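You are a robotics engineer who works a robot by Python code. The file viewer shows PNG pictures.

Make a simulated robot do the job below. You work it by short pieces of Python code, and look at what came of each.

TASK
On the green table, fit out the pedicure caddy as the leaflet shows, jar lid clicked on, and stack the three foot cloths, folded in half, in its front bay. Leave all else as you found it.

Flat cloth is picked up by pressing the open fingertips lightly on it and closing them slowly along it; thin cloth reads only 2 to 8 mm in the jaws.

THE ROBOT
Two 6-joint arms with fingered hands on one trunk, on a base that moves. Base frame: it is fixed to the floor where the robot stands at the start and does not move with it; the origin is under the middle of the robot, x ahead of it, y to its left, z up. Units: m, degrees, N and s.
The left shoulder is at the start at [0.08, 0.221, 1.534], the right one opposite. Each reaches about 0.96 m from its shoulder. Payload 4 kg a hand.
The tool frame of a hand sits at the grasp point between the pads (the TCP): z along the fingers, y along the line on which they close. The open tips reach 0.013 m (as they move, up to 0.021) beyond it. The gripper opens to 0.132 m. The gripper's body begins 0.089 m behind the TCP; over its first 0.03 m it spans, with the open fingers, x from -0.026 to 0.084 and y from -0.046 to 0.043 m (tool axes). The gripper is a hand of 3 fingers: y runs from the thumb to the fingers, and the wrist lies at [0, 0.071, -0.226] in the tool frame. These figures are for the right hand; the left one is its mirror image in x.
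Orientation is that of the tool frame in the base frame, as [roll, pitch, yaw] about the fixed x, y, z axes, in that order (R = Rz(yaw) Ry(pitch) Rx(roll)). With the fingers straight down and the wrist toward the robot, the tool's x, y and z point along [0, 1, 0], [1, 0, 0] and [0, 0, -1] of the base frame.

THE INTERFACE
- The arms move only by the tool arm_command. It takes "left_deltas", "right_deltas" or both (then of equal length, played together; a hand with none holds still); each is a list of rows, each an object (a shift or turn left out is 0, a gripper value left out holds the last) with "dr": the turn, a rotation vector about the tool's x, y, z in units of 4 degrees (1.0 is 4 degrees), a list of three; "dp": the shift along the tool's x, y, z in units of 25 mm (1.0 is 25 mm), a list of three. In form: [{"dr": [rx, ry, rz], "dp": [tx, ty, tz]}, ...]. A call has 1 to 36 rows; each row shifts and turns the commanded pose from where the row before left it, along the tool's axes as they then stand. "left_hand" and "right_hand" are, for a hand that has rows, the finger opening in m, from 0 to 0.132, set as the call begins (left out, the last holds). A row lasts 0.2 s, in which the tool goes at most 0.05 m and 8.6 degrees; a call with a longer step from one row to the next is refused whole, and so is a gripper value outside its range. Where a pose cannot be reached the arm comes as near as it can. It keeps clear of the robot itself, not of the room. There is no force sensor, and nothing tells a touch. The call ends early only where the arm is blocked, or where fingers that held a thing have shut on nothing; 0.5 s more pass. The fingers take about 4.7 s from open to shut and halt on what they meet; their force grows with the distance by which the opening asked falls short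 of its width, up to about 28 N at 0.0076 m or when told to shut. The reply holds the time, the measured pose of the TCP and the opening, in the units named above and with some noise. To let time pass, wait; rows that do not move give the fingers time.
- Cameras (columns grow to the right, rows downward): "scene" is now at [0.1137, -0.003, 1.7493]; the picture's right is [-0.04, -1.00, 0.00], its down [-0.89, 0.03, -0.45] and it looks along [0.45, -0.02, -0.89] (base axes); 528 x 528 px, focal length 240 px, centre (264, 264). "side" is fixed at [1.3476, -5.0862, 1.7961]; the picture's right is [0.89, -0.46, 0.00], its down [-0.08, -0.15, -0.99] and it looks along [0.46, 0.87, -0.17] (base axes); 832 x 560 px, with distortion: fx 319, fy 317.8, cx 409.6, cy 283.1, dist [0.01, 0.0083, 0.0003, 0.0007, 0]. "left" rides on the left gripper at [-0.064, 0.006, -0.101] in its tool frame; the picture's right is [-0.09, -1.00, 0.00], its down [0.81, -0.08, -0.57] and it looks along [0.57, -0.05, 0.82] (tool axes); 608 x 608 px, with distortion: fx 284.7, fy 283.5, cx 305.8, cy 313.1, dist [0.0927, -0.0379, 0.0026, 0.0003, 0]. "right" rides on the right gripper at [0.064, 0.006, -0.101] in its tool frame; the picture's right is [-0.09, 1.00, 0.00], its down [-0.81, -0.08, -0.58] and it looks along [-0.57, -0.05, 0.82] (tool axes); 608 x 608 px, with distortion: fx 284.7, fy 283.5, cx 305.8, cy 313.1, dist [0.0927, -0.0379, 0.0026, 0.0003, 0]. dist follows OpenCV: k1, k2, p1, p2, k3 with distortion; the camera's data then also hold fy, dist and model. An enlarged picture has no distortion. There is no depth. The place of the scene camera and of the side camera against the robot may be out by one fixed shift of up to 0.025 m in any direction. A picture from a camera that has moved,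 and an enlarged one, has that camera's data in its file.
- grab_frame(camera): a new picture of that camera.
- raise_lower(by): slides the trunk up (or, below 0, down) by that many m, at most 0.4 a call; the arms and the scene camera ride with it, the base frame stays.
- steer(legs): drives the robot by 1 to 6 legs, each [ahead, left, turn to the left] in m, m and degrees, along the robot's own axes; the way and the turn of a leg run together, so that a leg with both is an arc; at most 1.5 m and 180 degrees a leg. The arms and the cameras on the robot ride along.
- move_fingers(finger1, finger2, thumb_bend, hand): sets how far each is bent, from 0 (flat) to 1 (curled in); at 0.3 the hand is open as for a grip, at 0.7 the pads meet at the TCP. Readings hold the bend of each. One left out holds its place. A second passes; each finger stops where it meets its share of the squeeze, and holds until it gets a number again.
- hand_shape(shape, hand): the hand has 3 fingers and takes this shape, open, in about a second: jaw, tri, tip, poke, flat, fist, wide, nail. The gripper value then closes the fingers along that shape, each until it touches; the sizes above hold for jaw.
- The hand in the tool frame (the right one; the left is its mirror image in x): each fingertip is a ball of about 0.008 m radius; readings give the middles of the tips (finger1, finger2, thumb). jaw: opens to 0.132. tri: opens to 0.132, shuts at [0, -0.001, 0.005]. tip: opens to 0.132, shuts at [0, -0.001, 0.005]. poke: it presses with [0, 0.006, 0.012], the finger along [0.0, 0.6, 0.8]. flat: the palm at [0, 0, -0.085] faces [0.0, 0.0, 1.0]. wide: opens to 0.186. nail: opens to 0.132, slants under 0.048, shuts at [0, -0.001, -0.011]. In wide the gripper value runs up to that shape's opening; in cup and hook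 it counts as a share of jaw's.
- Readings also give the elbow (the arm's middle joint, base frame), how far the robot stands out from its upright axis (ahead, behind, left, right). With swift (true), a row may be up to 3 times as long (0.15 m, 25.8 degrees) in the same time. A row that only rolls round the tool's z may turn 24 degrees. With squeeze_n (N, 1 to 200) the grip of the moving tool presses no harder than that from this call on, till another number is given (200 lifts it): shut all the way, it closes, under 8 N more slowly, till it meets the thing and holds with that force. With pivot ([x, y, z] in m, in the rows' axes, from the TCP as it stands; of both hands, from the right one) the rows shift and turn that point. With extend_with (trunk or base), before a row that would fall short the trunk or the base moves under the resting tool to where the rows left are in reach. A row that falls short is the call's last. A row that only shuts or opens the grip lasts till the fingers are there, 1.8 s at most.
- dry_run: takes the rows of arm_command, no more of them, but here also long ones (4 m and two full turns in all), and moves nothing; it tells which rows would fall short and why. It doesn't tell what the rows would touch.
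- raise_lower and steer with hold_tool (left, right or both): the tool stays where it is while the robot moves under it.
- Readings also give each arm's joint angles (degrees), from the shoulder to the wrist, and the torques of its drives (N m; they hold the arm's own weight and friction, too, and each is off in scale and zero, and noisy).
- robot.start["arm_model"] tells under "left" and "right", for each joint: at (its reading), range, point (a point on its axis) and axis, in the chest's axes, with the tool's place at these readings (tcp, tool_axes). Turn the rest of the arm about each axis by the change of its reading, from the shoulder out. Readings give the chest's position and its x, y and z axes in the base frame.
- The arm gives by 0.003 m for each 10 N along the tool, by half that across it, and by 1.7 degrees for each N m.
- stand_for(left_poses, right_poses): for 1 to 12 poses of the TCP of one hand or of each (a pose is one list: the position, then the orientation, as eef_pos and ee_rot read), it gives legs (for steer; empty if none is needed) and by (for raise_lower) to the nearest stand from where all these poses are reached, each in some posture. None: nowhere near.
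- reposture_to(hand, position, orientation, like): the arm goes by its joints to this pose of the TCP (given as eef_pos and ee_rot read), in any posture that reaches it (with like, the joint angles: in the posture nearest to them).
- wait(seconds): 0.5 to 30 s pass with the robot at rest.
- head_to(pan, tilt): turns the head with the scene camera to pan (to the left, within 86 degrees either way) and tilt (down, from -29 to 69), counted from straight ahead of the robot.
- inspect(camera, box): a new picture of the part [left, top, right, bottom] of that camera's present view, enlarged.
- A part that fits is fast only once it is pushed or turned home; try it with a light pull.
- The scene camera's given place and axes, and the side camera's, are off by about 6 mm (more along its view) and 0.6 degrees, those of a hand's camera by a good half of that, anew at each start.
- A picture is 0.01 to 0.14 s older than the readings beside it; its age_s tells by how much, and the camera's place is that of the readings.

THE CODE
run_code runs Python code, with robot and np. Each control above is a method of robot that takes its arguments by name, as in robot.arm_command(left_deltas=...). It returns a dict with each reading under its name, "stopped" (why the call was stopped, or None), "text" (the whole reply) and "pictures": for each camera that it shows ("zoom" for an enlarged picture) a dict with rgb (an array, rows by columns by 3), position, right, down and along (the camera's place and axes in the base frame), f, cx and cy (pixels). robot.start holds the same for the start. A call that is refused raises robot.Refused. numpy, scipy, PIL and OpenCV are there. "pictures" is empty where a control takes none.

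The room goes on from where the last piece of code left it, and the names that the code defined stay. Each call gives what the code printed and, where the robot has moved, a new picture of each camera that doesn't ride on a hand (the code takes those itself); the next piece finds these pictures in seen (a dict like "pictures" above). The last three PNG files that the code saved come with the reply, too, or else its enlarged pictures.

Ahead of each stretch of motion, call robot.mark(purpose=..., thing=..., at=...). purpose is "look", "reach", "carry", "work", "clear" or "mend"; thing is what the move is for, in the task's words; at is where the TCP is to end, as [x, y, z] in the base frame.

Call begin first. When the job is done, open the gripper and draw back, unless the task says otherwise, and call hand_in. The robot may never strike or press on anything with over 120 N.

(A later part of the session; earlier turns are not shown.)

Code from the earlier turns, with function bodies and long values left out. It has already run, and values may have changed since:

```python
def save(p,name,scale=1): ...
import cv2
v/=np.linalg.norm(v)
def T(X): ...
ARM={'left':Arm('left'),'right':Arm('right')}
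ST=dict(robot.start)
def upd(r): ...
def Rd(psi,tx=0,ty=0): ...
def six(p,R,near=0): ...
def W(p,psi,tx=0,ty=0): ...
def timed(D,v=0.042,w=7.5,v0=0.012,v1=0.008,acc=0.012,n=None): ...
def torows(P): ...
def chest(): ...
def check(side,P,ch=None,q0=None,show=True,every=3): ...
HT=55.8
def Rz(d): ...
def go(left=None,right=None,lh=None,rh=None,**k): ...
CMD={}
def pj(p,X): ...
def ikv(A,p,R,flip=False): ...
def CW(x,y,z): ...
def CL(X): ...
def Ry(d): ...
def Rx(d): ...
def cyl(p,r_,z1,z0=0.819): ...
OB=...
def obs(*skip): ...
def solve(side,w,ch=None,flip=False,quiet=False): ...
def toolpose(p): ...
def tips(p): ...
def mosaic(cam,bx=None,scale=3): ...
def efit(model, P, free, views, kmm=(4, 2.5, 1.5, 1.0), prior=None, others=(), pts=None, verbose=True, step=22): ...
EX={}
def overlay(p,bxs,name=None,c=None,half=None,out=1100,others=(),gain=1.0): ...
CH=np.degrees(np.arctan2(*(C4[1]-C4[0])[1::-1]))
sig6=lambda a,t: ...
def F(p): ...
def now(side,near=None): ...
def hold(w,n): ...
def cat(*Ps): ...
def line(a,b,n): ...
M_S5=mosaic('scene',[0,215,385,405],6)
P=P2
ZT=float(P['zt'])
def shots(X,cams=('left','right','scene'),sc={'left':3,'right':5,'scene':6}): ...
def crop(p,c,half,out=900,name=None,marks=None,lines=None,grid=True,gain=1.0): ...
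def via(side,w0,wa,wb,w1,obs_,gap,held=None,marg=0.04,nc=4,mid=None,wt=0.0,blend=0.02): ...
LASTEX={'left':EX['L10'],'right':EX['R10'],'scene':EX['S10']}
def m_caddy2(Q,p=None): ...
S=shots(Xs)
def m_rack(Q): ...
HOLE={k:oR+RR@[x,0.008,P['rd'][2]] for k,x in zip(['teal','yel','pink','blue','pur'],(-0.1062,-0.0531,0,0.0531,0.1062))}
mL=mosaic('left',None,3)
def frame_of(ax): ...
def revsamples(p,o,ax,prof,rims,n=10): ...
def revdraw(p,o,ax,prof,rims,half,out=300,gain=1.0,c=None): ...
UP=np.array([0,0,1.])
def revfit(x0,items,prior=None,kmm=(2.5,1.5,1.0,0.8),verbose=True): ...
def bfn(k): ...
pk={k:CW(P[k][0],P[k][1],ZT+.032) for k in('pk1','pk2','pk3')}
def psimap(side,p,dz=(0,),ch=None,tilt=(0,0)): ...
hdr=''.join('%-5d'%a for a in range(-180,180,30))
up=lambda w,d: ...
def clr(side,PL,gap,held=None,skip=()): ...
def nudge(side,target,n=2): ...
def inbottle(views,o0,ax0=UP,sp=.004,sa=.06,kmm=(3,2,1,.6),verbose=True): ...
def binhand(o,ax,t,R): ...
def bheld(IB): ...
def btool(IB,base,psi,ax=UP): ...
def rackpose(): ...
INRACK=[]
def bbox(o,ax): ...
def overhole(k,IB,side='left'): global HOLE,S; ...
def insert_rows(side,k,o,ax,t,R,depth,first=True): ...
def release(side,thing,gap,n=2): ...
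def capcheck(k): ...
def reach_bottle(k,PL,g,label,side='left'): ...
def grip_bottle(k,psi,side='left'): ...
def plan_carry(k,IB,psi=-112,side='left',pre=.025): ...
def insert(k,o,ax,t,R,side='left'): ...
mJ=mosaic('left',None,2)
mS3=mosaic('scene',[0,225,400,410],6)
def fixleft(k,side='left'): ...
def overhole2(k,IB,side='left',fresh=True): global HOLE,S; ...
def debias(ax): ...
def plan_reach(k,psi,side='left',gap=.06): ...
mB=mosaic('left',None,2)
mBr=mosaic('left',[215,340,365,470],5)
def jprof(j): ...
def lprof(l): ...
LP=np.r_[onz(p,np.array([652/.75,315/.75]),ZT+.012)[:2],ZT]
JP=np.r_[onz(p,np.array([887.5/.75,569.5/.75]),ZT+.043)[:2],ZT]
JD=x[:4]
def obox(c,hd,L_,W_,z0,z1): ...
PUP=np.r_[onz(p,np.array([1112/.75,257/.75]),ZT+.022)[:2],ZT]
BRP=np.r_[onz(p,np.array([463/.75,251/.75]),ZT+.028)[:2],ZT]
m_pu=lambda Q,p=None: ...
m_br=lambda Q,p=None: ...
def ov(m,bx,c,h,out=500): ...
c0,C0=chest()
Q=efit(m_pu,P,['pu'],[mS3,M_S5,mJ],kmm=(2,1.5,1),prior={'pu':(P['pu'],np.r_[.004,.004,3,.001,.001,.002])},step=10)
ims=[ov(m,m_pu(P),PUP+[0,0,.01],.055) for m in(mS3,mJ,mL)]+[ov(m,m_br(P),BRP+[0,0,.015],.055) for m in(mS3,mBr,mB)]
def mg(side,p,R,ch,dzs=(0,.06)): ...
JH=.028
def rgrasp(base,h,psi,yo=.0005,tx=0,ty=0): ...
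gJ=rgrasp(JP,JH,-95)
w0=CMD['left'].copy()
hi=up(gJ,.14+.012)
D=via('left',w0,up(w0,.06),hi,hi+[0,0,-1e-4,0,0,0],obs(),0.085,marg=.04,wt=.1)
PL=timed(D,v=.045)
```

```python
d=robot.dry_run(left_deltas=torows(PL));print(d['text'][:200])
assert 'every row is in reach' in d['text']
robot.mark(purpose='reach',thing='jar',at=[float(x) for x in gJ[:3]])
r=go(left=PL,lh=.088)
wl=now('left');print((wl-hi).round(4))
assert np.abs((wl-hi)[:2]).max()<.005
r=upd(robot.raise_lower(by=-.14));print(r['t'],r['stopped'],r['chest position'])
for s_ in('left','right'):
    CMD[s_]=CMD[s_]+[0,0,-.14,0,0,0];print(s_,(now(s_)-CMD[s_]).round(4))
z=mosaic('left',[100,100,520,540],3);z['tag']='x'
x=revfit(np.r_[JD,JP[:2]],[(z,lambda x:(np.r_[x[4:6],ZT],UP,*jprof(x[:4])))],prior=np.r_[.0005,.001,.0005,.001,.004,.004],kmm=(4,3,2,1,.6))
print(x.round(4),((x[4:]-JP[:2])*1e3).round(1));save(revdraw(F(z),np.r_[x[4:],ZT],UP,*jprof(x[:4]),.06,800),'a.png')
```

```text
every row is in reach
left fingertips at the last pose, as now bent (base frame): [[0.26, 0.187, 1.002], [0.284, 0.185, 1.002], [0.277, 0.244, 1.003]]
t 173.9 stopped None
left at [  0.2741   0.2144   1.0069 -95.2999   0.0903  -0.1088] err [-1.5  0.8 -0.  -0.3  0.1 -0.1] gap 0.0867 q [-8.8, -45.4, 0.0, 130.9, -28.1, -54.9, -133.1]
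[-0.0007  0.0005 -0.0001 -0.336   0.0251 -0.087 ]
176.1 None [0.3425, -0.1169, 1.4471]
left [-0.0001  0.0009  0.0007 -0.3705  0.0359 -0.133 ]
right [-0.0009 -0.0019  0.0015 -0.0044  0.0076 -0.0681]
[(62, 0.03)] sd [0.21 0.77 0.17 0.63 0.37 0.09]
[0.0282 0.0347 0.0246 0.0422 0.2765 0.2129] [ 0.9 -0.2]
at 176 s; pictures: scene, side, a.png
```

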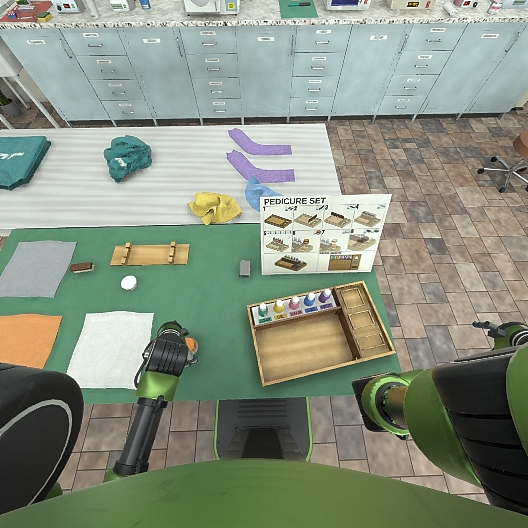

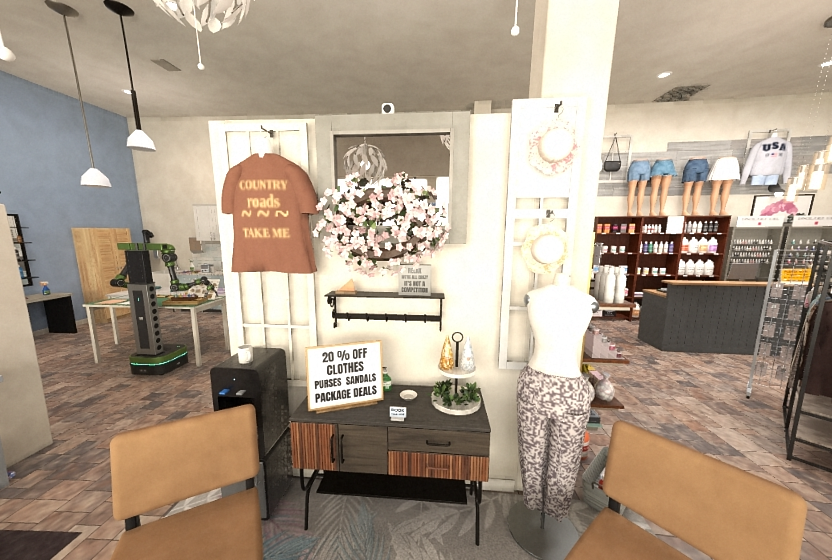

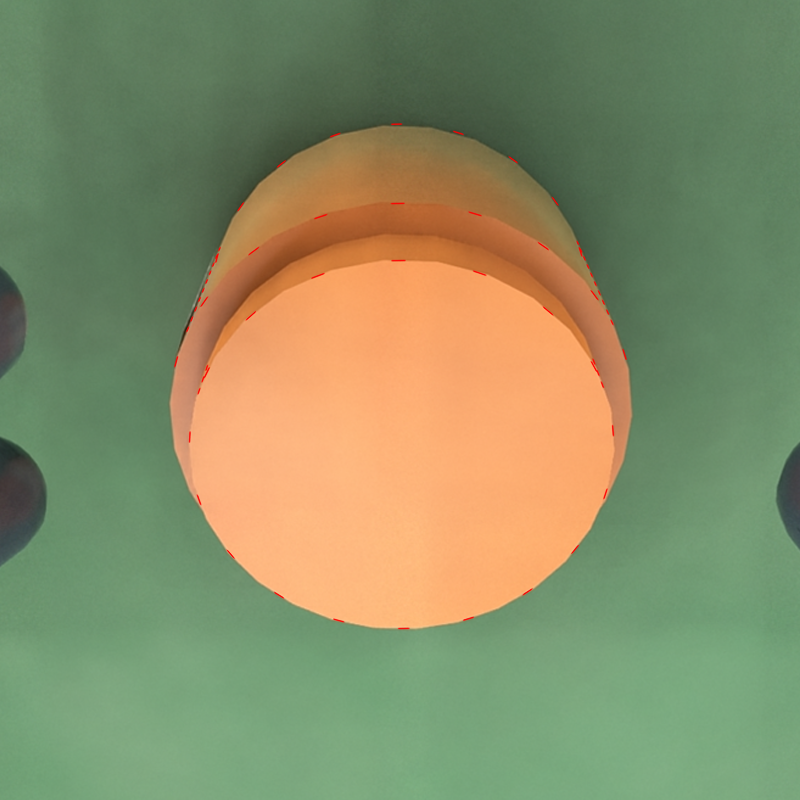

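```python
JD=x[:4].copy();JP[:2]=x[4:]
gJ=rgrasp(JP,JH-.0005,-95);PL=nudge('left',gJ,2);PL=cat(PL,hold(PL[-1],5))
r=go(left=PL,lh=0.0,squeeze_n=12);print(ST['left_fingertips'])
def inrev(views,o0,ax0,prof,hg,sp=.002,sa=.03,kmm=(3,2,1,.6)):
    Fm=frame_of(ax0);c0=o0+ax0*hg
    def pose(x):
        ax=ax0+Fm[:,0]*x[3]+Fm[:,1]*x[4];ax/=np.linalg.norm(ax);return c0+x[:3]-ax*hg,ax
    x=revfit(np.zeros(5),[(m,lambda x:(*pose(x),*prof)) for m in views],prior=np.r_[sp,sp,sp,sa,sa],kmm=kmm)
    return pose(x)
z=mosaic('left',[100,100,520,540],3);z['tag']='x'
o,ax=inrev([z],JP,UP,jprof(JD),JH);t,R=toolpose(z)
print('base',(o-JP).round(4),'axis in tool',(R.T@ax).round(4),'grip pt',(R.T@(o+ax*JH-t)*1e3).round(1))
save(revdraw(F(z),o,ax,*jprof(JD),.06,700),'a.png')
IB=binhand(o,ax,t,R);OB.pop('jar')
def rheld(IB,r_,hs): 
    Fm=frame_of(IB[1]);return np.array([np.r_[IB[0]+Fm@[(r_-.004)*np.cos(a),(r_-.004)*np.sin(a),h],.004] for h in hs for a in np.arange(8)*np.pi/4])
ZP=ZT+.0315;PK1=CW(P['pk1'][0],P['pk1'][1]+.0005,ZP)
w0=CMD['left'].copy();g=btool(IB,PK1+[0,0,.015],-120);hd_=rheld(IB,.028,(.004,.03))
D=via('left',w0,up(w0,.03),up(g,.03),g,obs(),0.053,held=hd_,marg=.04,wt=.15)
PL=timed(D,v=.04);Qs=check('left',PL);clr('left',PL,.053,hd_)
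```

```text
t 178.0 stopped None
left at [  0.2751   0.2132   0.8537 -94.9      0.1993  -0.0171] err [-1.5  0.8 -0.1 -0.3  0.2 -0.2] gap 0.0495 q [-10.2, -44.9, 0.0, 128.5, -29.7, -54.1, -130.0]
[[-0.0119, 0.0319, 0.0046], [0.0127, 0.0322, 0.0068], [0.0, -0.0342, 0.0044]]
[(62, 0.06)] sd [0.16 0.1  0.36 6.59 6.99]
base [0.0002 0.0003 0.0002] axis in tool [-0.0037  0.0007 -1.    ] grip pt [ 0.7 -0.4  3.2]
q [ -11.  -45.  134.  -28.  -59. -132.] margin [ 96.  21.  13. 136.  56.  40.]
q [ -66.   38.   56.  -38.  -80. -108.] margin [ 41.  86.  36. 126.  35.  64.]
clear [0.031 0.05  0.06  0.065 0.067 0.046 0.043 0.041 0.044 0.044 0.042 0.042 0.043 0.042 0.039 0.042] max tilt 1 len 0.71
0 [  0.277   0.212   0.854 -94.629  -0.036   0.133] [ -11.  -44.  128.  -30.  -55. -130.] elbow [ 0.04 -0.1   1.15] 
3 [  0.325   0.234   0.907 -97.301  -0.118  -0.112] [ -17.  -36.  134.  -28.  -69. -134.] elbow [ 0.05 -0.06  1.12] 
6 [   0.438    0.267    0.922 -101.808    0.006   -0.201] [ -26.  -18.  126.  -29.  -80. -134.] elbow [0.13 0.03 1.08] 
9 [   0.554    0.265    0.937 -105.867    0.076    0.027] [ -36.   -2.  113.  -31.  -86. -132.] elbow [0.22 0.08 1.07] 
12 [   0.662    0.223    0.958 -110.253   -0.134    0.106] [ -45.   12.  100.  -33.  -89. -128.] elbow [0.31 0.09 1.09] 
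15 [   0.763    0.166    0.981 -114.715    0.072   -0.305] [ -53.   26.   83.  -34.  -88. -124.] elbow [0.4  0.08 1.13] 
18 [   0.829    0.077    0.964 -118.767    0.101   -0.301] [ -62.   37.   63.  -36.  -82. -114.] elbow [0.45 0.04 1.17] 
21 [   0.828    0.029    0.911 -120.       0.069    0.202] [ -66.   38.   52.  -38.  -77. -106.] elbow [0.46 0.02 1.18] 
22 [   0.828    0.029    0.9   -120.       0.069    0.202] [ -66.   38.   49.  -38.  -75. -105.] elbow [0.46 0.02 1.18] 
left rows 22 worst margin(deg,row,joint) (np.float64(12.8), 2, 2) err 0.0000 max dq 7.1 min elbow z 1.07
clear {'hand:table': (0.018, 0), 'hand:caddy': (0.014, 22), 'hand:short': (0.032, 22), 'held:table': (0.001, 0), 'held:caddy': (-0.003, 22), 'held:short': (0.031, 22)}
at 178 s; pictures: scene, side, a.png
```

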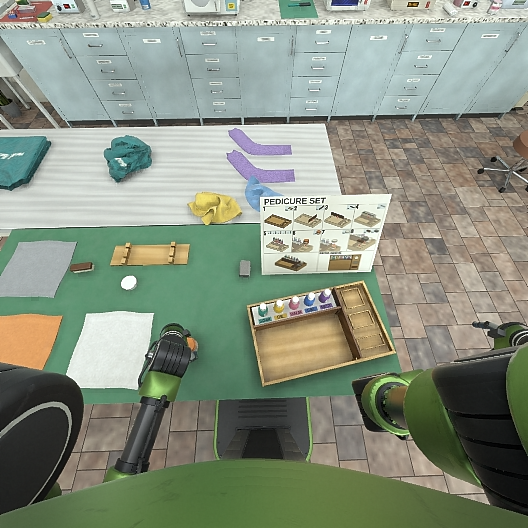

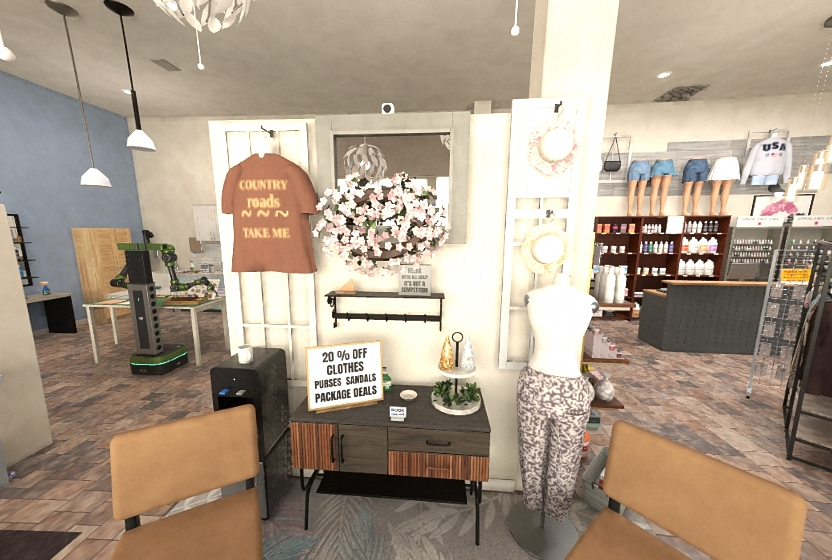

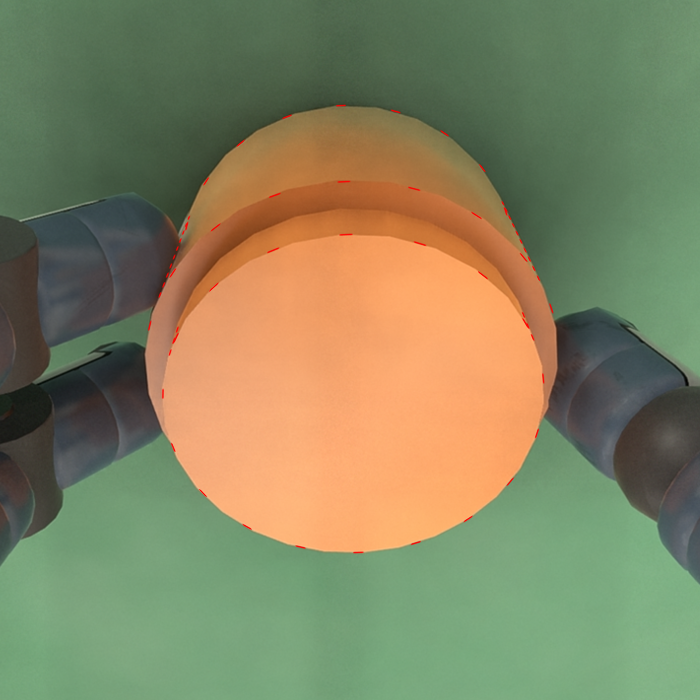

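```python
qm=solve('left',W(CW(.15,.08,ZT+.15),-110))
D=via('left',w0,up(w0,.03),up(g,.03),g,obs(),0.053,held=hd_,marg=.04,wt=.15,mid=[qm])
PL=timed(D,v=.04);Qs=check('left',PL);clr('left',PL,.053,hd_);print(np.array([CL(p[:3]) for p in PL[::2]]).round(3))
```

```text
q [ -78.    3.  114.  -43. -111. -107.] margin [ 29.  69.  33. 121.   4.  65.]
q [ -11.  -45.  134.  -28.  -59. -132.] margin [ 96.  21.  13. 136.  56.  40.]
q [ -66.   38.   56.  -38.  -80. -108.] margin [ 41.  86.  36. 126.  35.  64.]
clear [0.031 0.052 0.072 0.089 0.069 0.051 0.04  0.04  0.045 0.046 0.047 0.047 0.046 0.041 0.045 0.041] max tilt 1 len 0.65
0 [  0.277   0.212   0.854 -94.629  -0.036   0.133] [ -11.  -44.  128.  -30.  -55. -130.] elbow [ 0.04 -0.1   1.15] 
3 [  0.322   0.209   0.915 -97.795  -0.21   -0.146] [ -24.  -40.  137.  -31.  -72. -127.] elbow [ 0.02 -0.05  1.13] 
6 [   0.415    0.158    0.962 -103.261   -0.69     0.338] [ -50.  -26.  138.  -37.  -96. -119.] elbow [0.07 0.05 1.09] 
9 [   0.506    0.089    0.982 -107.731   -0.824    0.331] [ -65.  -10.  130.  -41. -107. -116.] elbow [0.17 0.07 1.07] 
12 [   0.611    0.039    0.988 -112.027   -0.169    0.068] [ -70.    6.  113.  -41. -107. -115.] elbow [0.28 0.05 1.08] 
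15 [   0.722    0.005    0.989 -115.914   -0.161    0.005] [ -71.   22.   91.  -39. -100. -114.] elbow [0.37 0.02 1.12] 
18 [   0.816    0.017    0.949 -119.276    0.012    0.117] [ -68.   36.   62.  -38.  -85. -109.] elbow [0.44 0.02 1.17] 
21 [   0.828    0.029    0.9   -120.       0.069    0.202] [ -66.   38.   49.  -38.  -75. -105.] elbow [0.46 0.02 1.18] 
left rows 21 worst margin(deg,row,joint) (np.float64(6.6), 10, 4) err 0.0000 max dq 10.3 min elbow z 1.07
clear {'hand:table': (0.018, 0), 'hand:caddy': (0.014, 21), 'hand:short': (0.032, 21), 'held:table': (0.001, 0), 'held:caddy': (-0.004, 21), 'held:short': (0.031, 21)}
[[-0.212  0.167  0.854]
 [-0.198  0.173  0.894]
 [-0.134  0.182  0.933]
 [-0.063  0.167  0.962]
 [ 0.009  0.145  0.978]
 [ 0.086  0.133  0.985]
 [ 0.163  0.131  0.988]
 [ 0.24   0.135  0.99 ]
 [ 0.315  0.152  0.983]
 [ 0.362  0.187  0.949]
 [ 0.368  0.202  0.911]]
at 178 s; pictures: none, as the robot has not moved
```

```python
robot.mark(purpose='carry',thing='jar',at=[float(x) for x in g[:3]-[0,0,.015]])
r=go(left=PL)
def pocketviews(oth):
    global S
    Xs=[CW(x,y,z) for x in(0.27,0.45) for y in(0.0,0.27) for z in(ZT,ZT+0.11)];S=shots(Xs)
    ks={c:'ex_'+m['tag'] for c,m in S.items()};ini={kk:LASTEX[c].copy() for c,kk in ks.items()}
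    oth=list(oth)+[bbox(HOLE[j]-[0,0,.042],UP) for j in INRACK]
    Q=efit(lambda Q,p:m_caddy2(Q)+m_rack(Q),{**P,**ini},list(ks.values()),list(S.values()),kmm=(3,2,1,.8),others=oth,prior={kk:(0,sig6(.2,.0015)) for kk in ks.values()})
    for c,kk in ks.items():EX[kk[3:]]=Q[kk];LASTEX[c]=Q[kk]
def pkshow(o,ax,prof,hh=.06,c=None,extra=None):
    ims=[]
    for cam in('left','right','scene'):
        p=F(S[cam]);cc=o+[0,0,.015] if c is None else c;q=crop(p,pj(p,cc),hh*p['f']/((cc-p['position'])@p['along']),620);q['st']={};q.pop('tips',None)
        im=overlay(q,m_caddy2(P)+(extra or []),others=[] if prof is None else[(o+ax*.02,np.array([.025,.025,.02]),frame_of(ax))])
        if prof is not None:
            X,Dd=revsamples(q,o,ax,*prof)
            for a,b in zip(pj(q,X-Dd*.001),pj(q,X+Dd*.001)): cv2.line(im,tuple((a*16).astype(int).tolist()),tuple((b*16).astype(int).tolist()),(0,0,255),1,cv2.LINE_AA,4)
        ims.append(im)
    save(np.hstack(ims),'a.png')
w=now('left');t=w[:3];R=Rd(*w[3:]);o0=t+R@IB[0];a0=R@IB[1]
pocketviews([(o0+a0*.021,np.array([.03,.03,.022]),frame_of(a0))])
o,ax=inrev([S['left'],S['right']],o0+LASTEX['left'][3:],a0,jprof(JD),JH,kmm=(2.5,1.5,1,.7))
print('jar foot - pocket (caddy, mm)',((o-PK1)@Rz(CH)*1e3).round(1),'lean',np.degrees(ax@Rz(CH))[:2].round(2))
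pkshow(o,ax,jprof(JD))
```

```text
t 182.9 stopped None
left at [   0.8264    0.0275    0.9003 -120.0997    0.0639    0.3097] err [-1.2 -1.   0.4 -0.1 -0.   0.1] gap 0.0486 q [-66.8, 37.0, 0.0, 52.1, -38.4, -76.7, -105.0]
n/median mm per view: [(573, 0.18), (389, 0.21), (224, 0.23)]
  ex_L39 [ 0.1691  0.1267  0.2694  0.9357 -1.5695 -1.1192] +- [0.0702 0.0935 0.0315 0.2291 0.2024 0.1567]
  ex_R39 [ 0.1318 -0.094   0.0566  0.9791 -1.4367 -0.6166] +- [0.0497 0.0461 0.0646 0.557  0.2481 0.403 ]
  ex_S39 [ 0.0008  0.0368 -0.0282  0.4276  0.1952 -0.3318] +- [0.0789 0.0796 0.0465 1.0954 1.1739 0.8316]
[(60, 0.11), (39, 0.31)] sd [0.12 0.1  0.18 5.66 5.27]
jar foot - pocket (caddy, mm) [ 0.9 -3.5 15.6] lean [-0.13 -0.6 ]
at 183 s; pictures: scene, side, a.png
```

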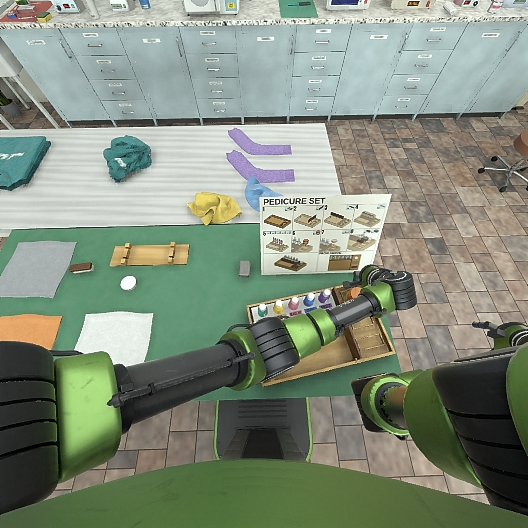

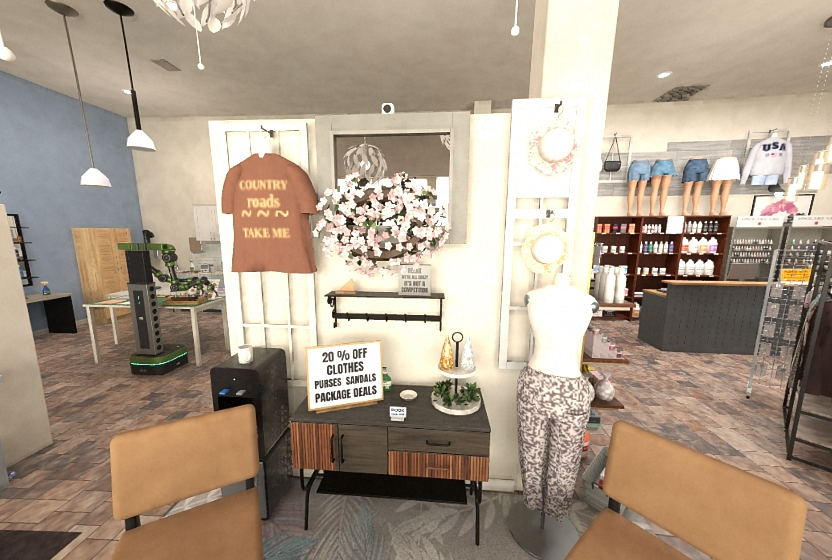

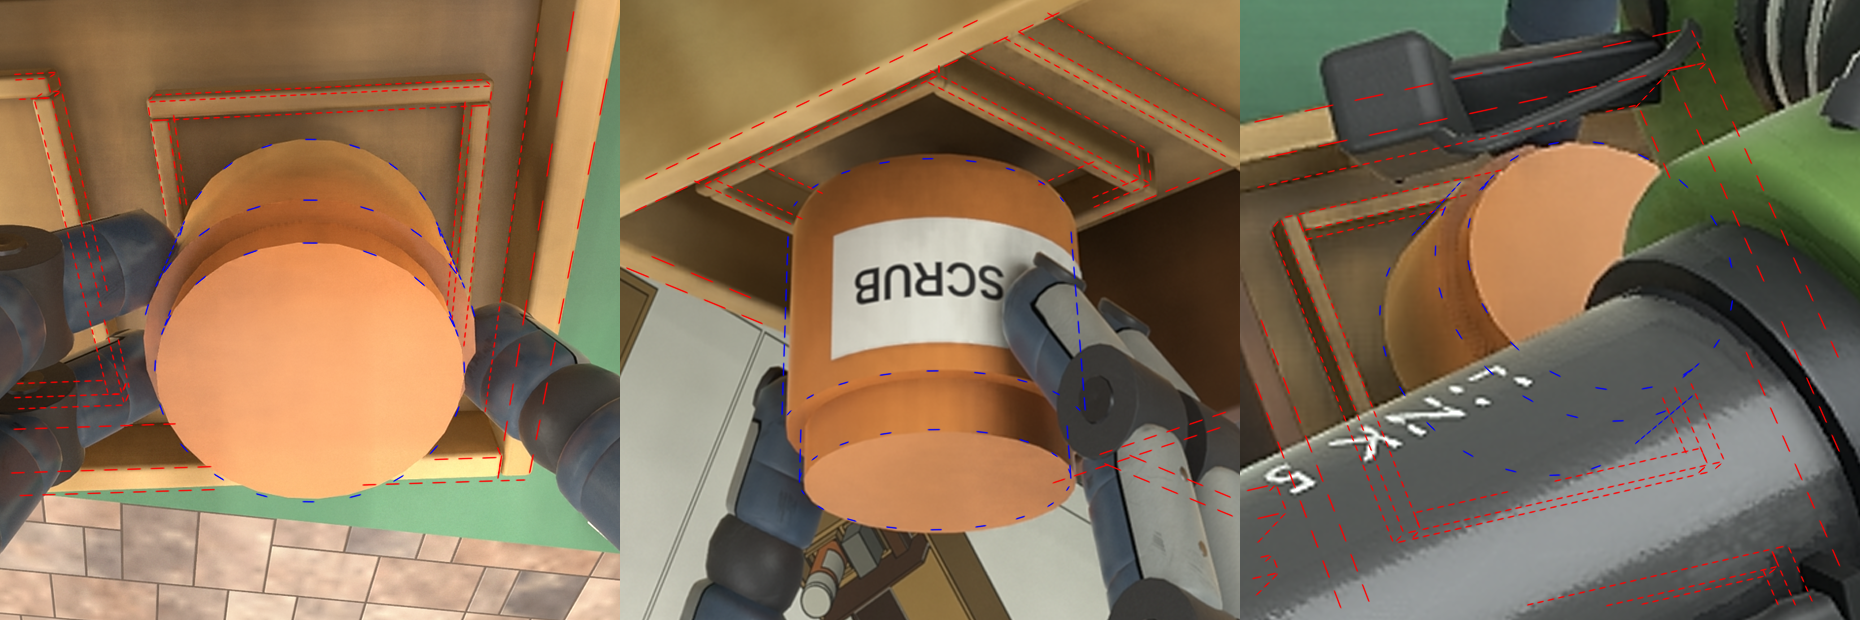

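```python
t,R=toolpose(S['left']);IB=binhand(o,ax,t,R);w0=CMD['left'].copy();wn=six(t,R,w0[3]);off=w0-wn
a=btool(IB,PK1+[0,0,.011],wn[3])+off;b=btool(IB,PK1+[0,0,.0003],wn[3])+off
PL=cat(line(w0,a,2),line(a,b,3));r=go(left=PL)
w=now('left');t=w[:3];R=Rd(*w[3:]);o0=t+R@IB[0];a0=R@IB[1]
pocketviews([(o0+a0*.021,np.array([.03,.03,.022]),frame_of(a0))])
def jprof2(j):
    rb,h1,rn,H=j;return [(0.012,rb,h1,rb),(h1,rn,H,rn)],[(h1,rb,'near'),(H,rn,'all')]
o,ax=inrev([S['left'],S['right']],o0,a0,jprof2(JD),JH,kmm=(2.5,1.5,1,.7))
print('jar foot - pocket (caddy, mm)',((o-PK1)@Rz(CH)*1e3).round(1),'lean',np.degrees(ax@Rz(CH))[:2].round(2))
pkshow(o,ax,jprof(JD))
```

```text
t 184.4 stopped None
left at [   0.8272    0.0321    0.8867 -119.9984   -0.3696    0.5598] err [-1.  -0.3  2.2  0.   0.1  0. ] gap 0.0486 q [-66.2, 37.8, 0.0, 48.4, -38.3, -74.3, -103.8]
n/median mm per view: [(556, 0.18), (378, 0.2), (226, 0.21)]
  ex_L40 [ 0.2406 -0.3312  0.2343  0.0524 -1.7362 -1.0361] +- [0.0648 0.0862 0.0345 0.1934 0.1758 0.1486]
  ex_R40 [ 0.1609 -0.0659  0.0658  1.0148 -1.4165 -0.928 ] +- [0.0494 0.0466 0.0637 0.5598 0.2485 0.4152]
  ex_S40 [-0.0285  0.048   0.0248  0.4285  0.3108  0.0678] +- [0.0831 0.0792 0.0477 1.0951 1.2024 0.8613]
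[(39, 0.08), (35, 0.2)] sd [0.15 0.14 0.13 7.42 6.51]
jar foot - pocket (caddy, mm) [-0.8  0.4  2.5] lean [ 0.44 -0.14]
at 184 s; pictures: scene, side, a.png
```

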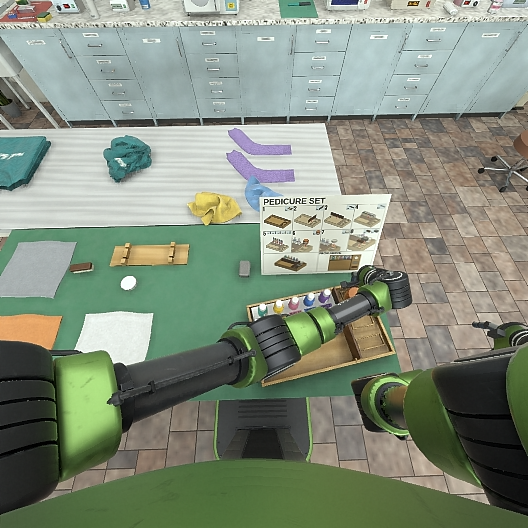

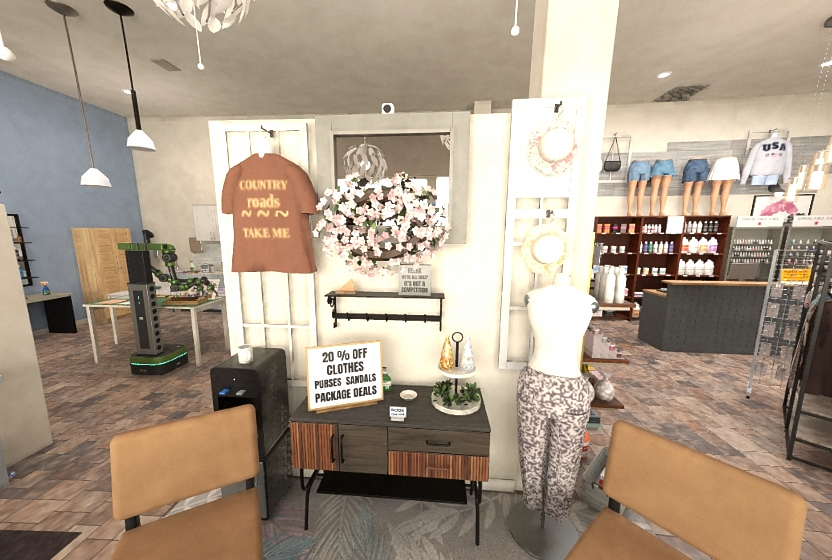

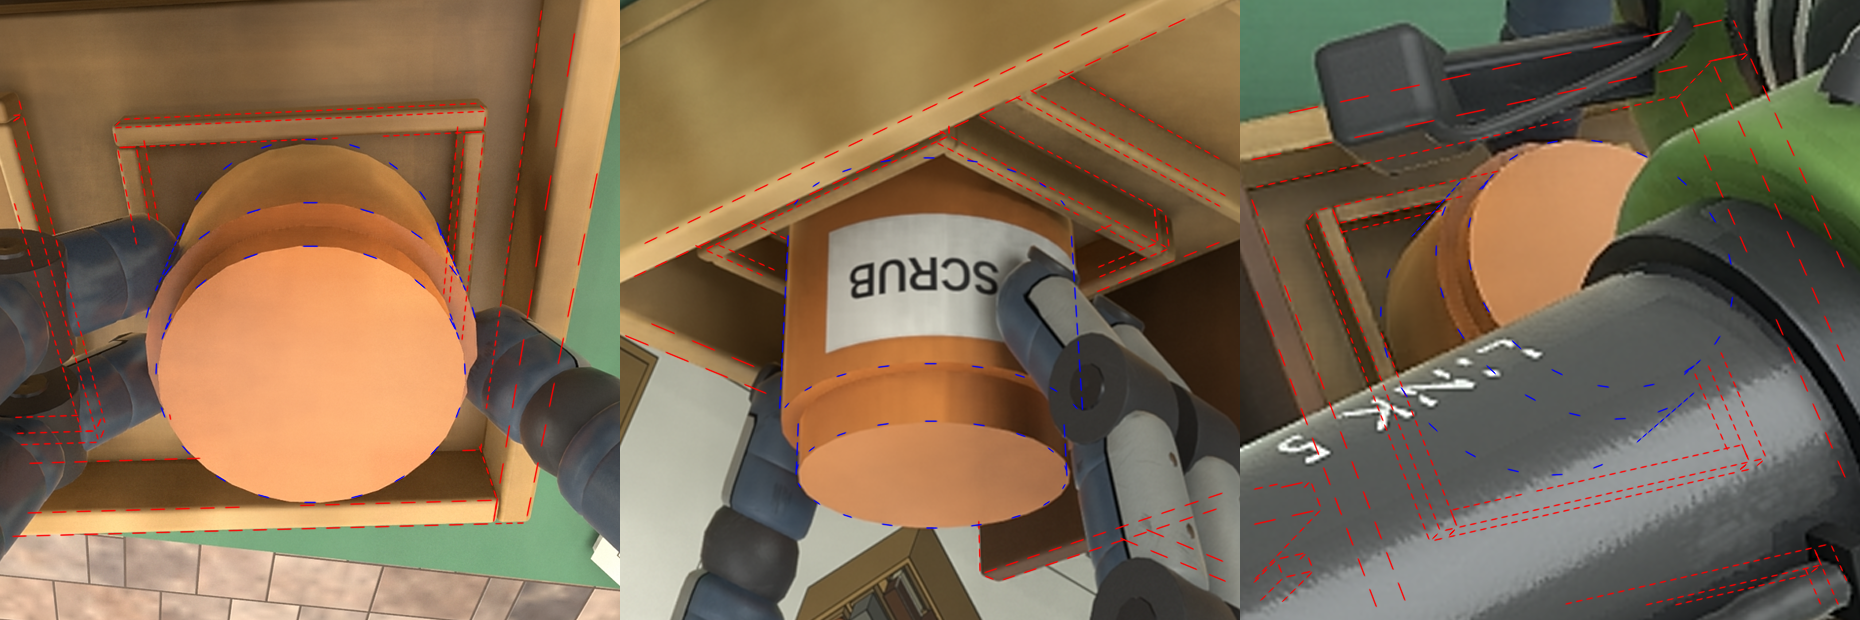

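```python
r=release('left','jar',.066)
pocketviews([(o+ax*.021,np.array([.03,.03,.022]),frame_of(ax))])
o,ax=inrev([S['left'],S['right']],o,UP,jprof2(JD),JH,kmm=(2.5,1.5,1,.7))
print('jar foot - pocket (caddy, mm)',((o-PK1)@Rz(CH)*1e3).round(1),'lean',np.degrees(ax@Rz(CH))[:2].round(2))
pkshow(o,ax,jprof(JD))
```

```text
t 186.4 stopped None
left at [   0.826     0.0291    0.8854 -120.0976   -0.405     0.6971] err [-2.2 -3.3  0.9 -0.1  0.   0.2] gap 0.0633 q [-66.3, 37.8, 0.0, 48.2, -38.2, -74.3, -103.6]
n/median mm per view: [(539, 0.17), (389, 0.21), (208, 0.22)]
  ex_L41 [ 0.266  -0.4052  0.1984  0.0261 -1.6729 -1.1813] +- [0.0724 0.0803 0.0346 0.1794 0.1943 0.1455]
  ex_R41 [ 0.1437 -0.0891  0.0577  1.1322 -1.769  -0.5772] +- [0.048  0.0473 0.0625 0.5467 0.2459 0.3969]
  ex_S41 [ 0.0053  0.0327 -0.0418  0.4064  0.17   -0.3153] +- [0.0805 0.0791 0.0501 1.0941 1.1954 0.8693]
[(39, 0.07), (38, 0.15)] sd [0.14 0.13 0.12 6.76 6.11]
jar foot - pocket (caddy, mm) [-0.7  0.4  2.5] lean [ 0.38 -0.13]
at 186 s; pictures: scene, side, a.png
```

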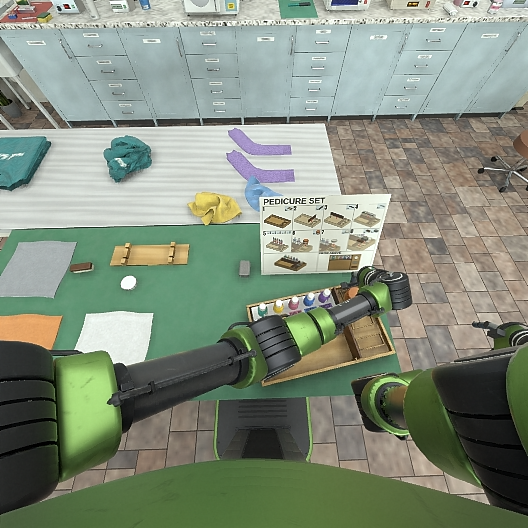

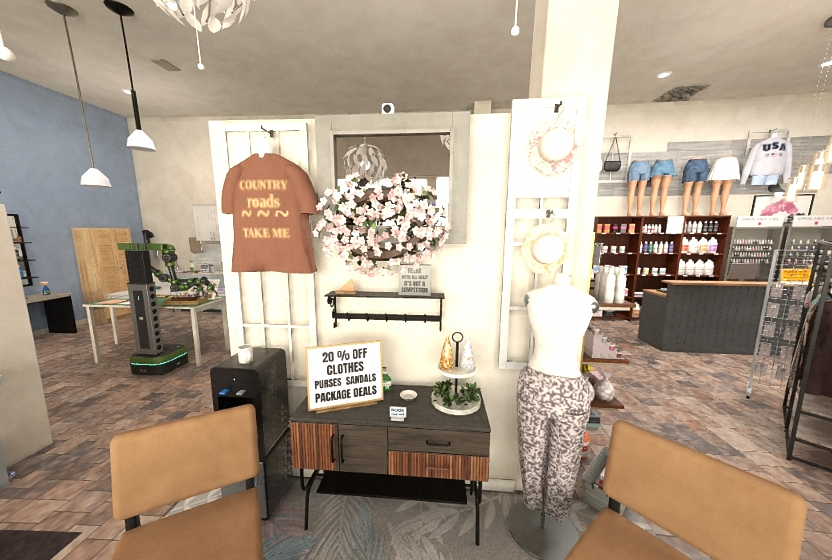

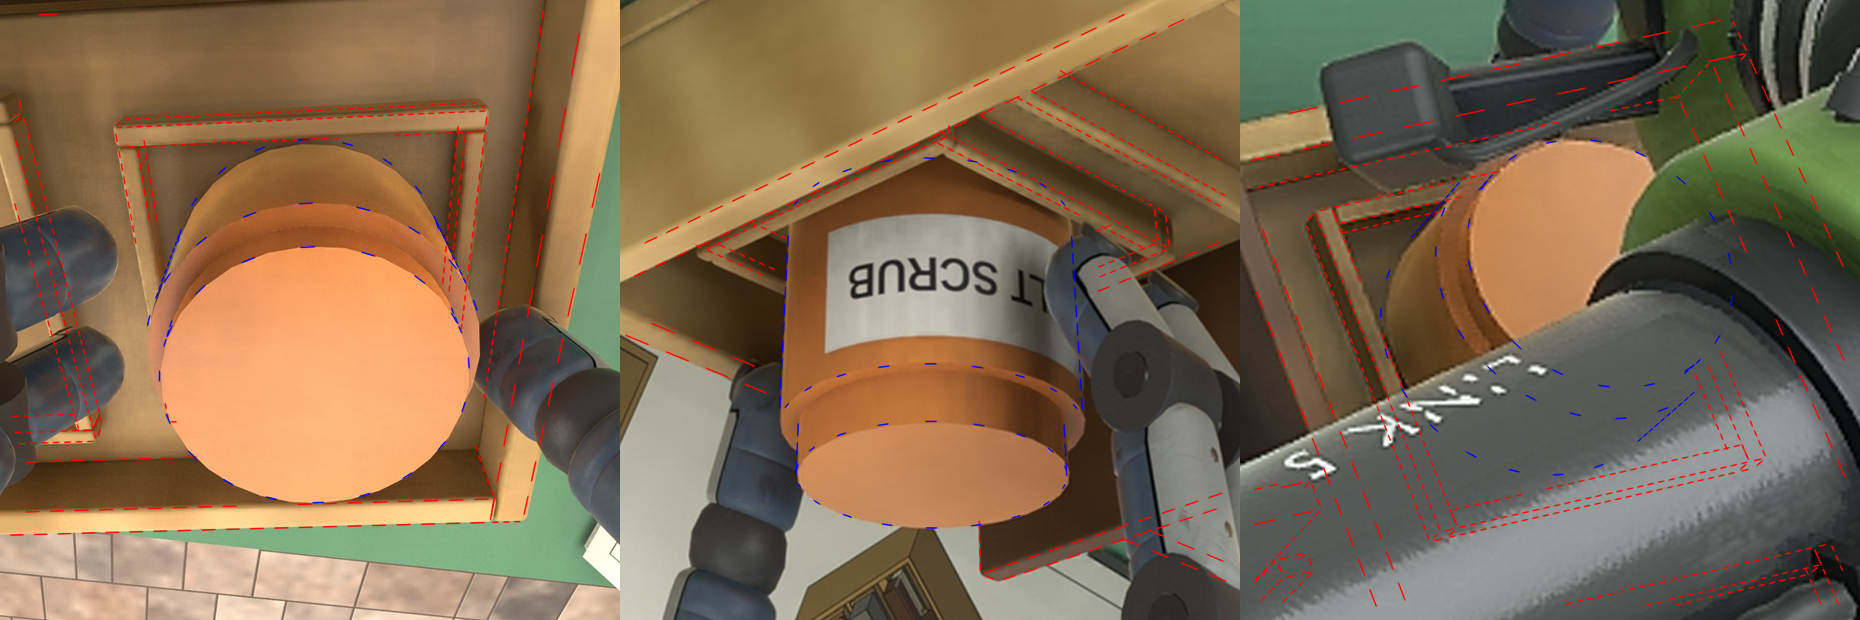

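```python
JO=o.copy();ZP=o[2];print(ZP-ZT);OB['jar']=cyl(JO,.028,ZP+.042)
w0=CMD['left'].copy()
def ltool(base,h,psi,tilt=0,yo=0.):
    R=Rd(psi)@Rx(tilt);return six(base+[0,0,h]-R@[0,yo,.005],R,psi)
gL=ltool(LP,.0088,-58,-1.0);print(gL,(Rd(*gL[3:])@np.array([[0,.033,.0055],[0,-.035,.0044]]).T).T[:,2])
gLh=up(gL,.006)
qm=solve('left',W(CW(.1,.12,ZT+.17),-100))
D=via('left',w0,up(w0,.05),up(gLh,.04),gLh,obs(),0.085,marg=.04,wt=.1,mid=[qm])
PL=timed(D,v=.045);Qs=check('left',PL);clr('left',PL,.085)
```

```text
0.03402361148926547
[  0.193    0.5491   0.836  -58.      -0.848   -0.5299] [-0.0049 -0.005 ]
q [ -71.   -1.  122.  -45. -116. -109.] margin [ 36.  65.  25. 119.  -1.  63.]
q [ -66.   37.   57.  -37.  -80. -109.] margin [ 41.  87.  38. 127.  35.  63.]
q [  30.    7.   94.  -23.  -69. -142.] margin [ 77.  73.  53. 141.  46.  30.]
clear [0.028 0.052 0.039 0.042 0.044 0.05  0.04  0.059 0.085 0.089 0.095 0.068 0.06  0.055 0.05  0.048] max tilt 1 len 0.87
0 [   0.828    0.032    0.885 -120.      -0.443    0.546] [ -66.   39.   46.  -38.  -73. -103.] elbow [0.46 0.03 1.18] 
3 [   0.819    0.057    0.96  -116.039   -0.491    0.478] [ -64.   36.   64.  -37.  -86. -111.] elbow [0.45 0.04 1.17] 
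6 [   0.745    0.157    0.992 -102.305   -0.71     0.549] [ -54.   26.   85.  -38.  -98. -115.] elbow [0.4  0.08 1.13] 
9 [  0.654   0.25    0.979 -91.169  -0.48    0.742] [ -42.   16.   98.  -38. -100. -117.] elbow [0.34 0.1  1.1 ] 
12 [  0.562   0.34    0.957 -81.881  -0.527   0.707] [ -28.    9.  104.  -37.  -96. -121.] elbow [0.29 0.11 1.08] 
15 [  0.463   0.423   0.935 -73.809  -0.646   0.396] [ -11.    5.  105.  -34.  -89. -126.] elbow [0.25 0.12 1.08] 
18 [  0.352   0.49    0.918 -66.492  -0.519   0.284] [   7.    4.  103.  -30.  -81. -132.] elbow [0.23 0.13 1.08] 
21 [  0.238   0.537   0.895 -60.279  -0.668  -0.01 ] [  23.    6.   97.  -25.  -73. -140.] elbow [0.21 0.14 1.08] 
24 [  0.193   0.549   0.853 -58.     -0.848  -0.53 ] [  30.    7.   89.  -24.  -65. -140.] elbow [0.21 0.15 1.08] 
25 [  0.193   0.549   0.842 -58.     -0.848  -0.53 ] [  30.    7.   87.  -24.  -63. -139.] elbow [0.21 0.15 1.08] 
left rows 25 worst margin(deg,row,joint) (np.float64(14.9), 8, 4) err 0.0000 max dq 8.1 min elbow z 1.08
clear {'hand:table': (0.005, 25), 'hand:caddy': (-0.001, 0), 'hand:lid': (0.005, 25), 'hand:short': (0.029, 0), 'hand:jar': (0.005, 0)}
at 186 s; pictures: none, as the robot has not moved
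```

```python
robot.mark(purpose='reach',thing='jar lid',at=[float(x) for x in gL[:3]])
r=go(left=PL,lh=.085);print(ST['left_fingertips'])
z=mosaic('left',[100,100,520,540],3);z['tag']='x'
def lprof(l):
    r_,H=l;return [(0,r_,H-.0015,r_)],[(0,r_,'near'),(H-.0012,r_,'far')]
x=revfit(np.r_[.028,.012,LP[:2]],[(z,lambda x:(np.r_[x[2:4],ZT],UP,*lprof(x[:2])))],prior=np.r_[.0005,.001,.004,.004],kmm=(4,3,2,1,.6))
print(x.round(4),((x[2:]-LP[:2])*1e3).round(1));save(revdraw(F(z),np.r_[x[2:],ZT],UP,*lprof(x[:2]),.06,900),'a.png')
mS5=mosaic('scene',[230,260,420,400],6);mS5['tag']='S41';save(mS5,'b.png')
```

```text
t 192.4 stopped None
left at [  0.1929   0.5514   0.8408 -58.2     -1.0199  -0.6323] err [-0.1  2.3 -1.2 -0.2 -0.2 -0.1] gap 0.084 q [29.9, 6.4, 0.0, 88.2, -23.9, -63.4, -139.8]
[[-0.0117, 0.0499, 0.0049], [0.0116, 0.049, 0.0044], [-0.0001, -0.0511, 0.0043]]
[(24, 0.04)] sd [0.23 0.72 0.3  0.24]
[0.028  0.0121 0.1928 0.5496] [-0.3  0.6]
at 192 s; pictures: scene, side, a.png, b.png
```

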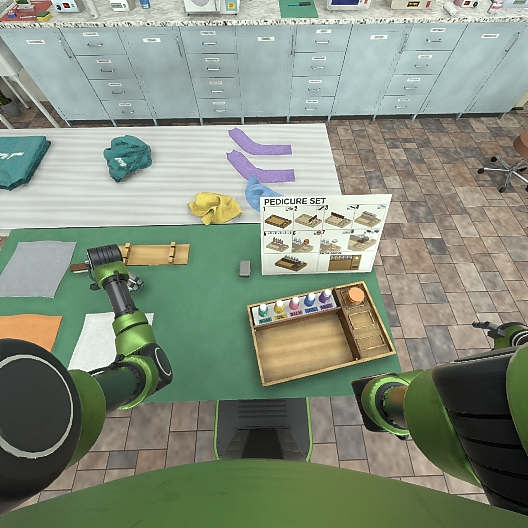

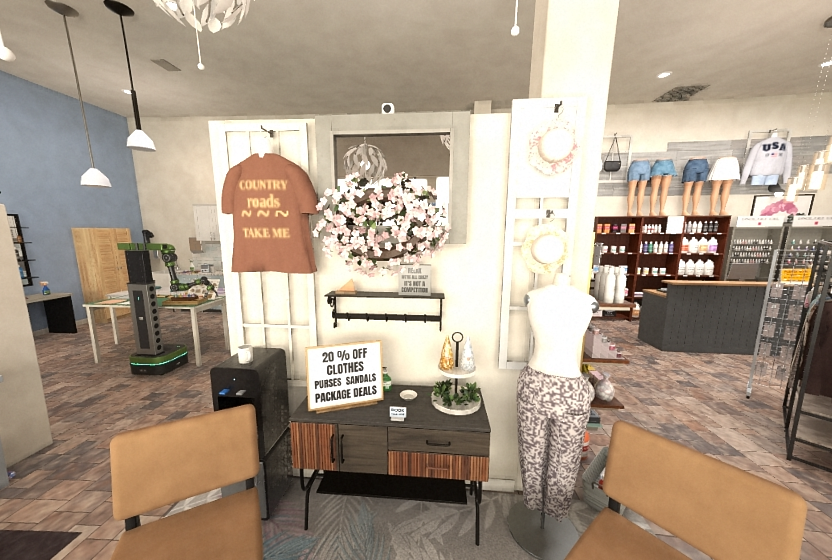

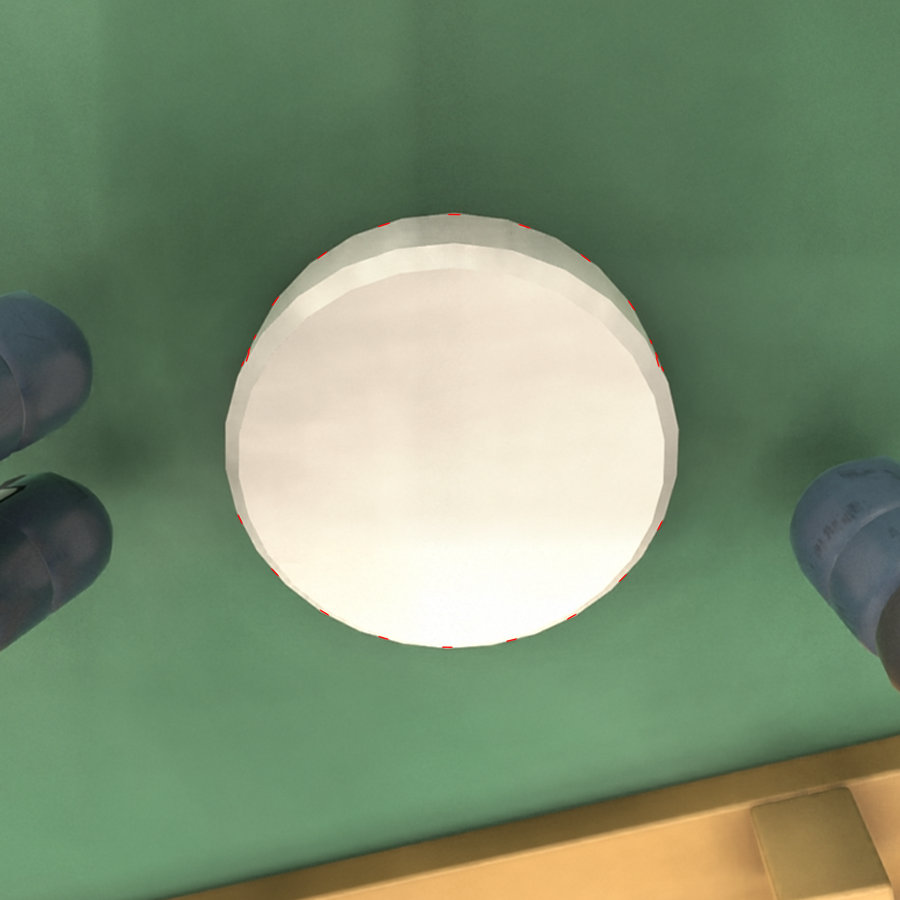

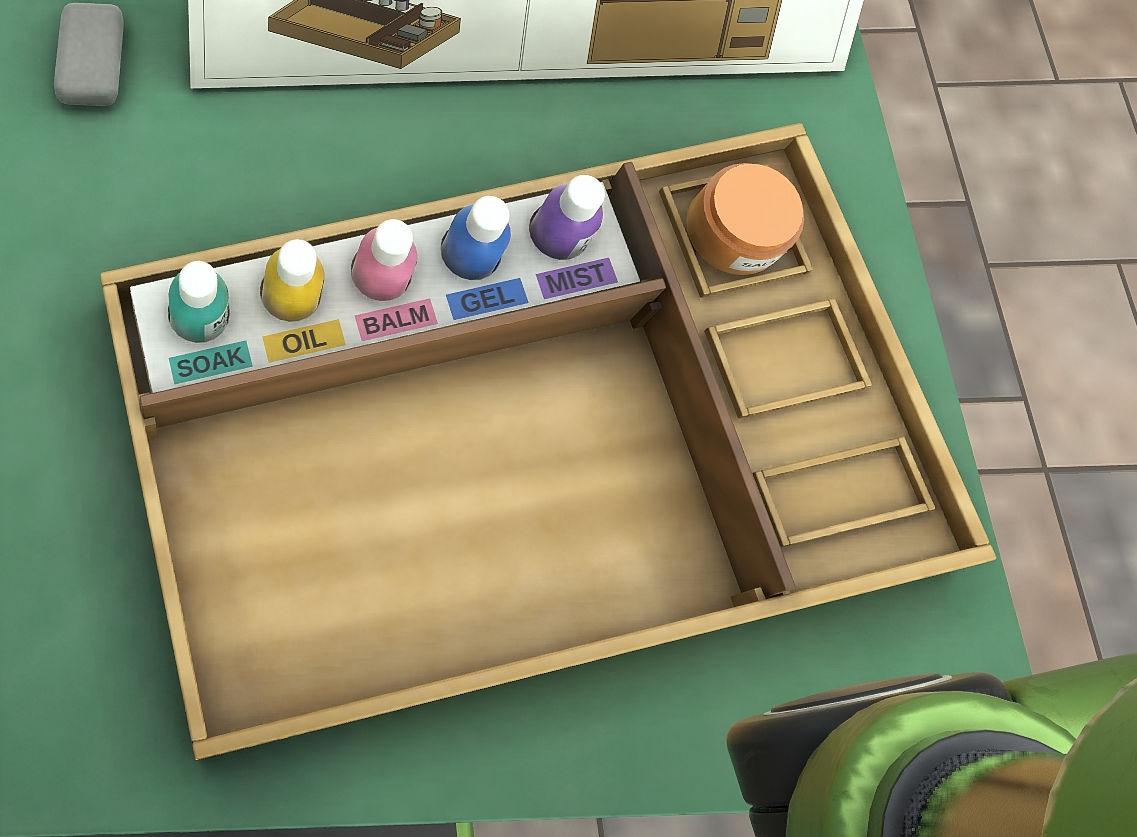

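```python
LD=x[:2].copy();LP[:2]=x[2:]
gL=ltool(LP,.0083,-58,-1.0,yo=-.0003);PL=nudge('left',gL,2);PL=cat(PL,hold(PL[-1],5))
r=go(left=PL,lh=0.0,squeeze_n=12);print(ST['left_fingertips'])
z=mosaic('left',[100,100,520,540],3);z['tag']='x'
o,ax=inrev([z],LP,UP,lprof(LD),.008,sp=.0015,sa=.02);t,R=toolpose(z)
print('base',(o-LP).round(4),'axis',ax.round(3),'axis in tool',(R.T@ax).round(4),'grip pt',(R.T@(o+ax*.008-t)*1e3).round(1),'tip z',(tips(z)[:,2]-ZT).round(4))
save(revdraw(F(z),o,ax,*lprof(LD),.06,900),'a.png')
```

```text
t 194.4 stopped None
left at [  0.1928   0.549    0.8363 -58.2     -1.0199  -0.6323] err [ 0.4  1.4 -0.6 -0.4 -0.4 -0.2] gap 0.0489 q [29.9, 6.0, 0.0, 87.9, -24.0, -62.8, -139.5]
[[-0.0113, 0.0327, 0.0049], [0.0121, 0.0335, 0.0054], [0.0005, -0.0321, 0.0045]]
[(20, 0.06)] sd [ 0.23  0.27  0.58 17.44 17.79]
base [ 0.0018 -0.0026 -0.0001] axis [-0.004  0.     1.   ] axis in tool [-0.0034  0.02   -0.9998] grip pt [0.1 1.7 6.1] tip z [0.0098 0.0093 0.0088]
at 194 s; pictures: scene, side, a.png
```

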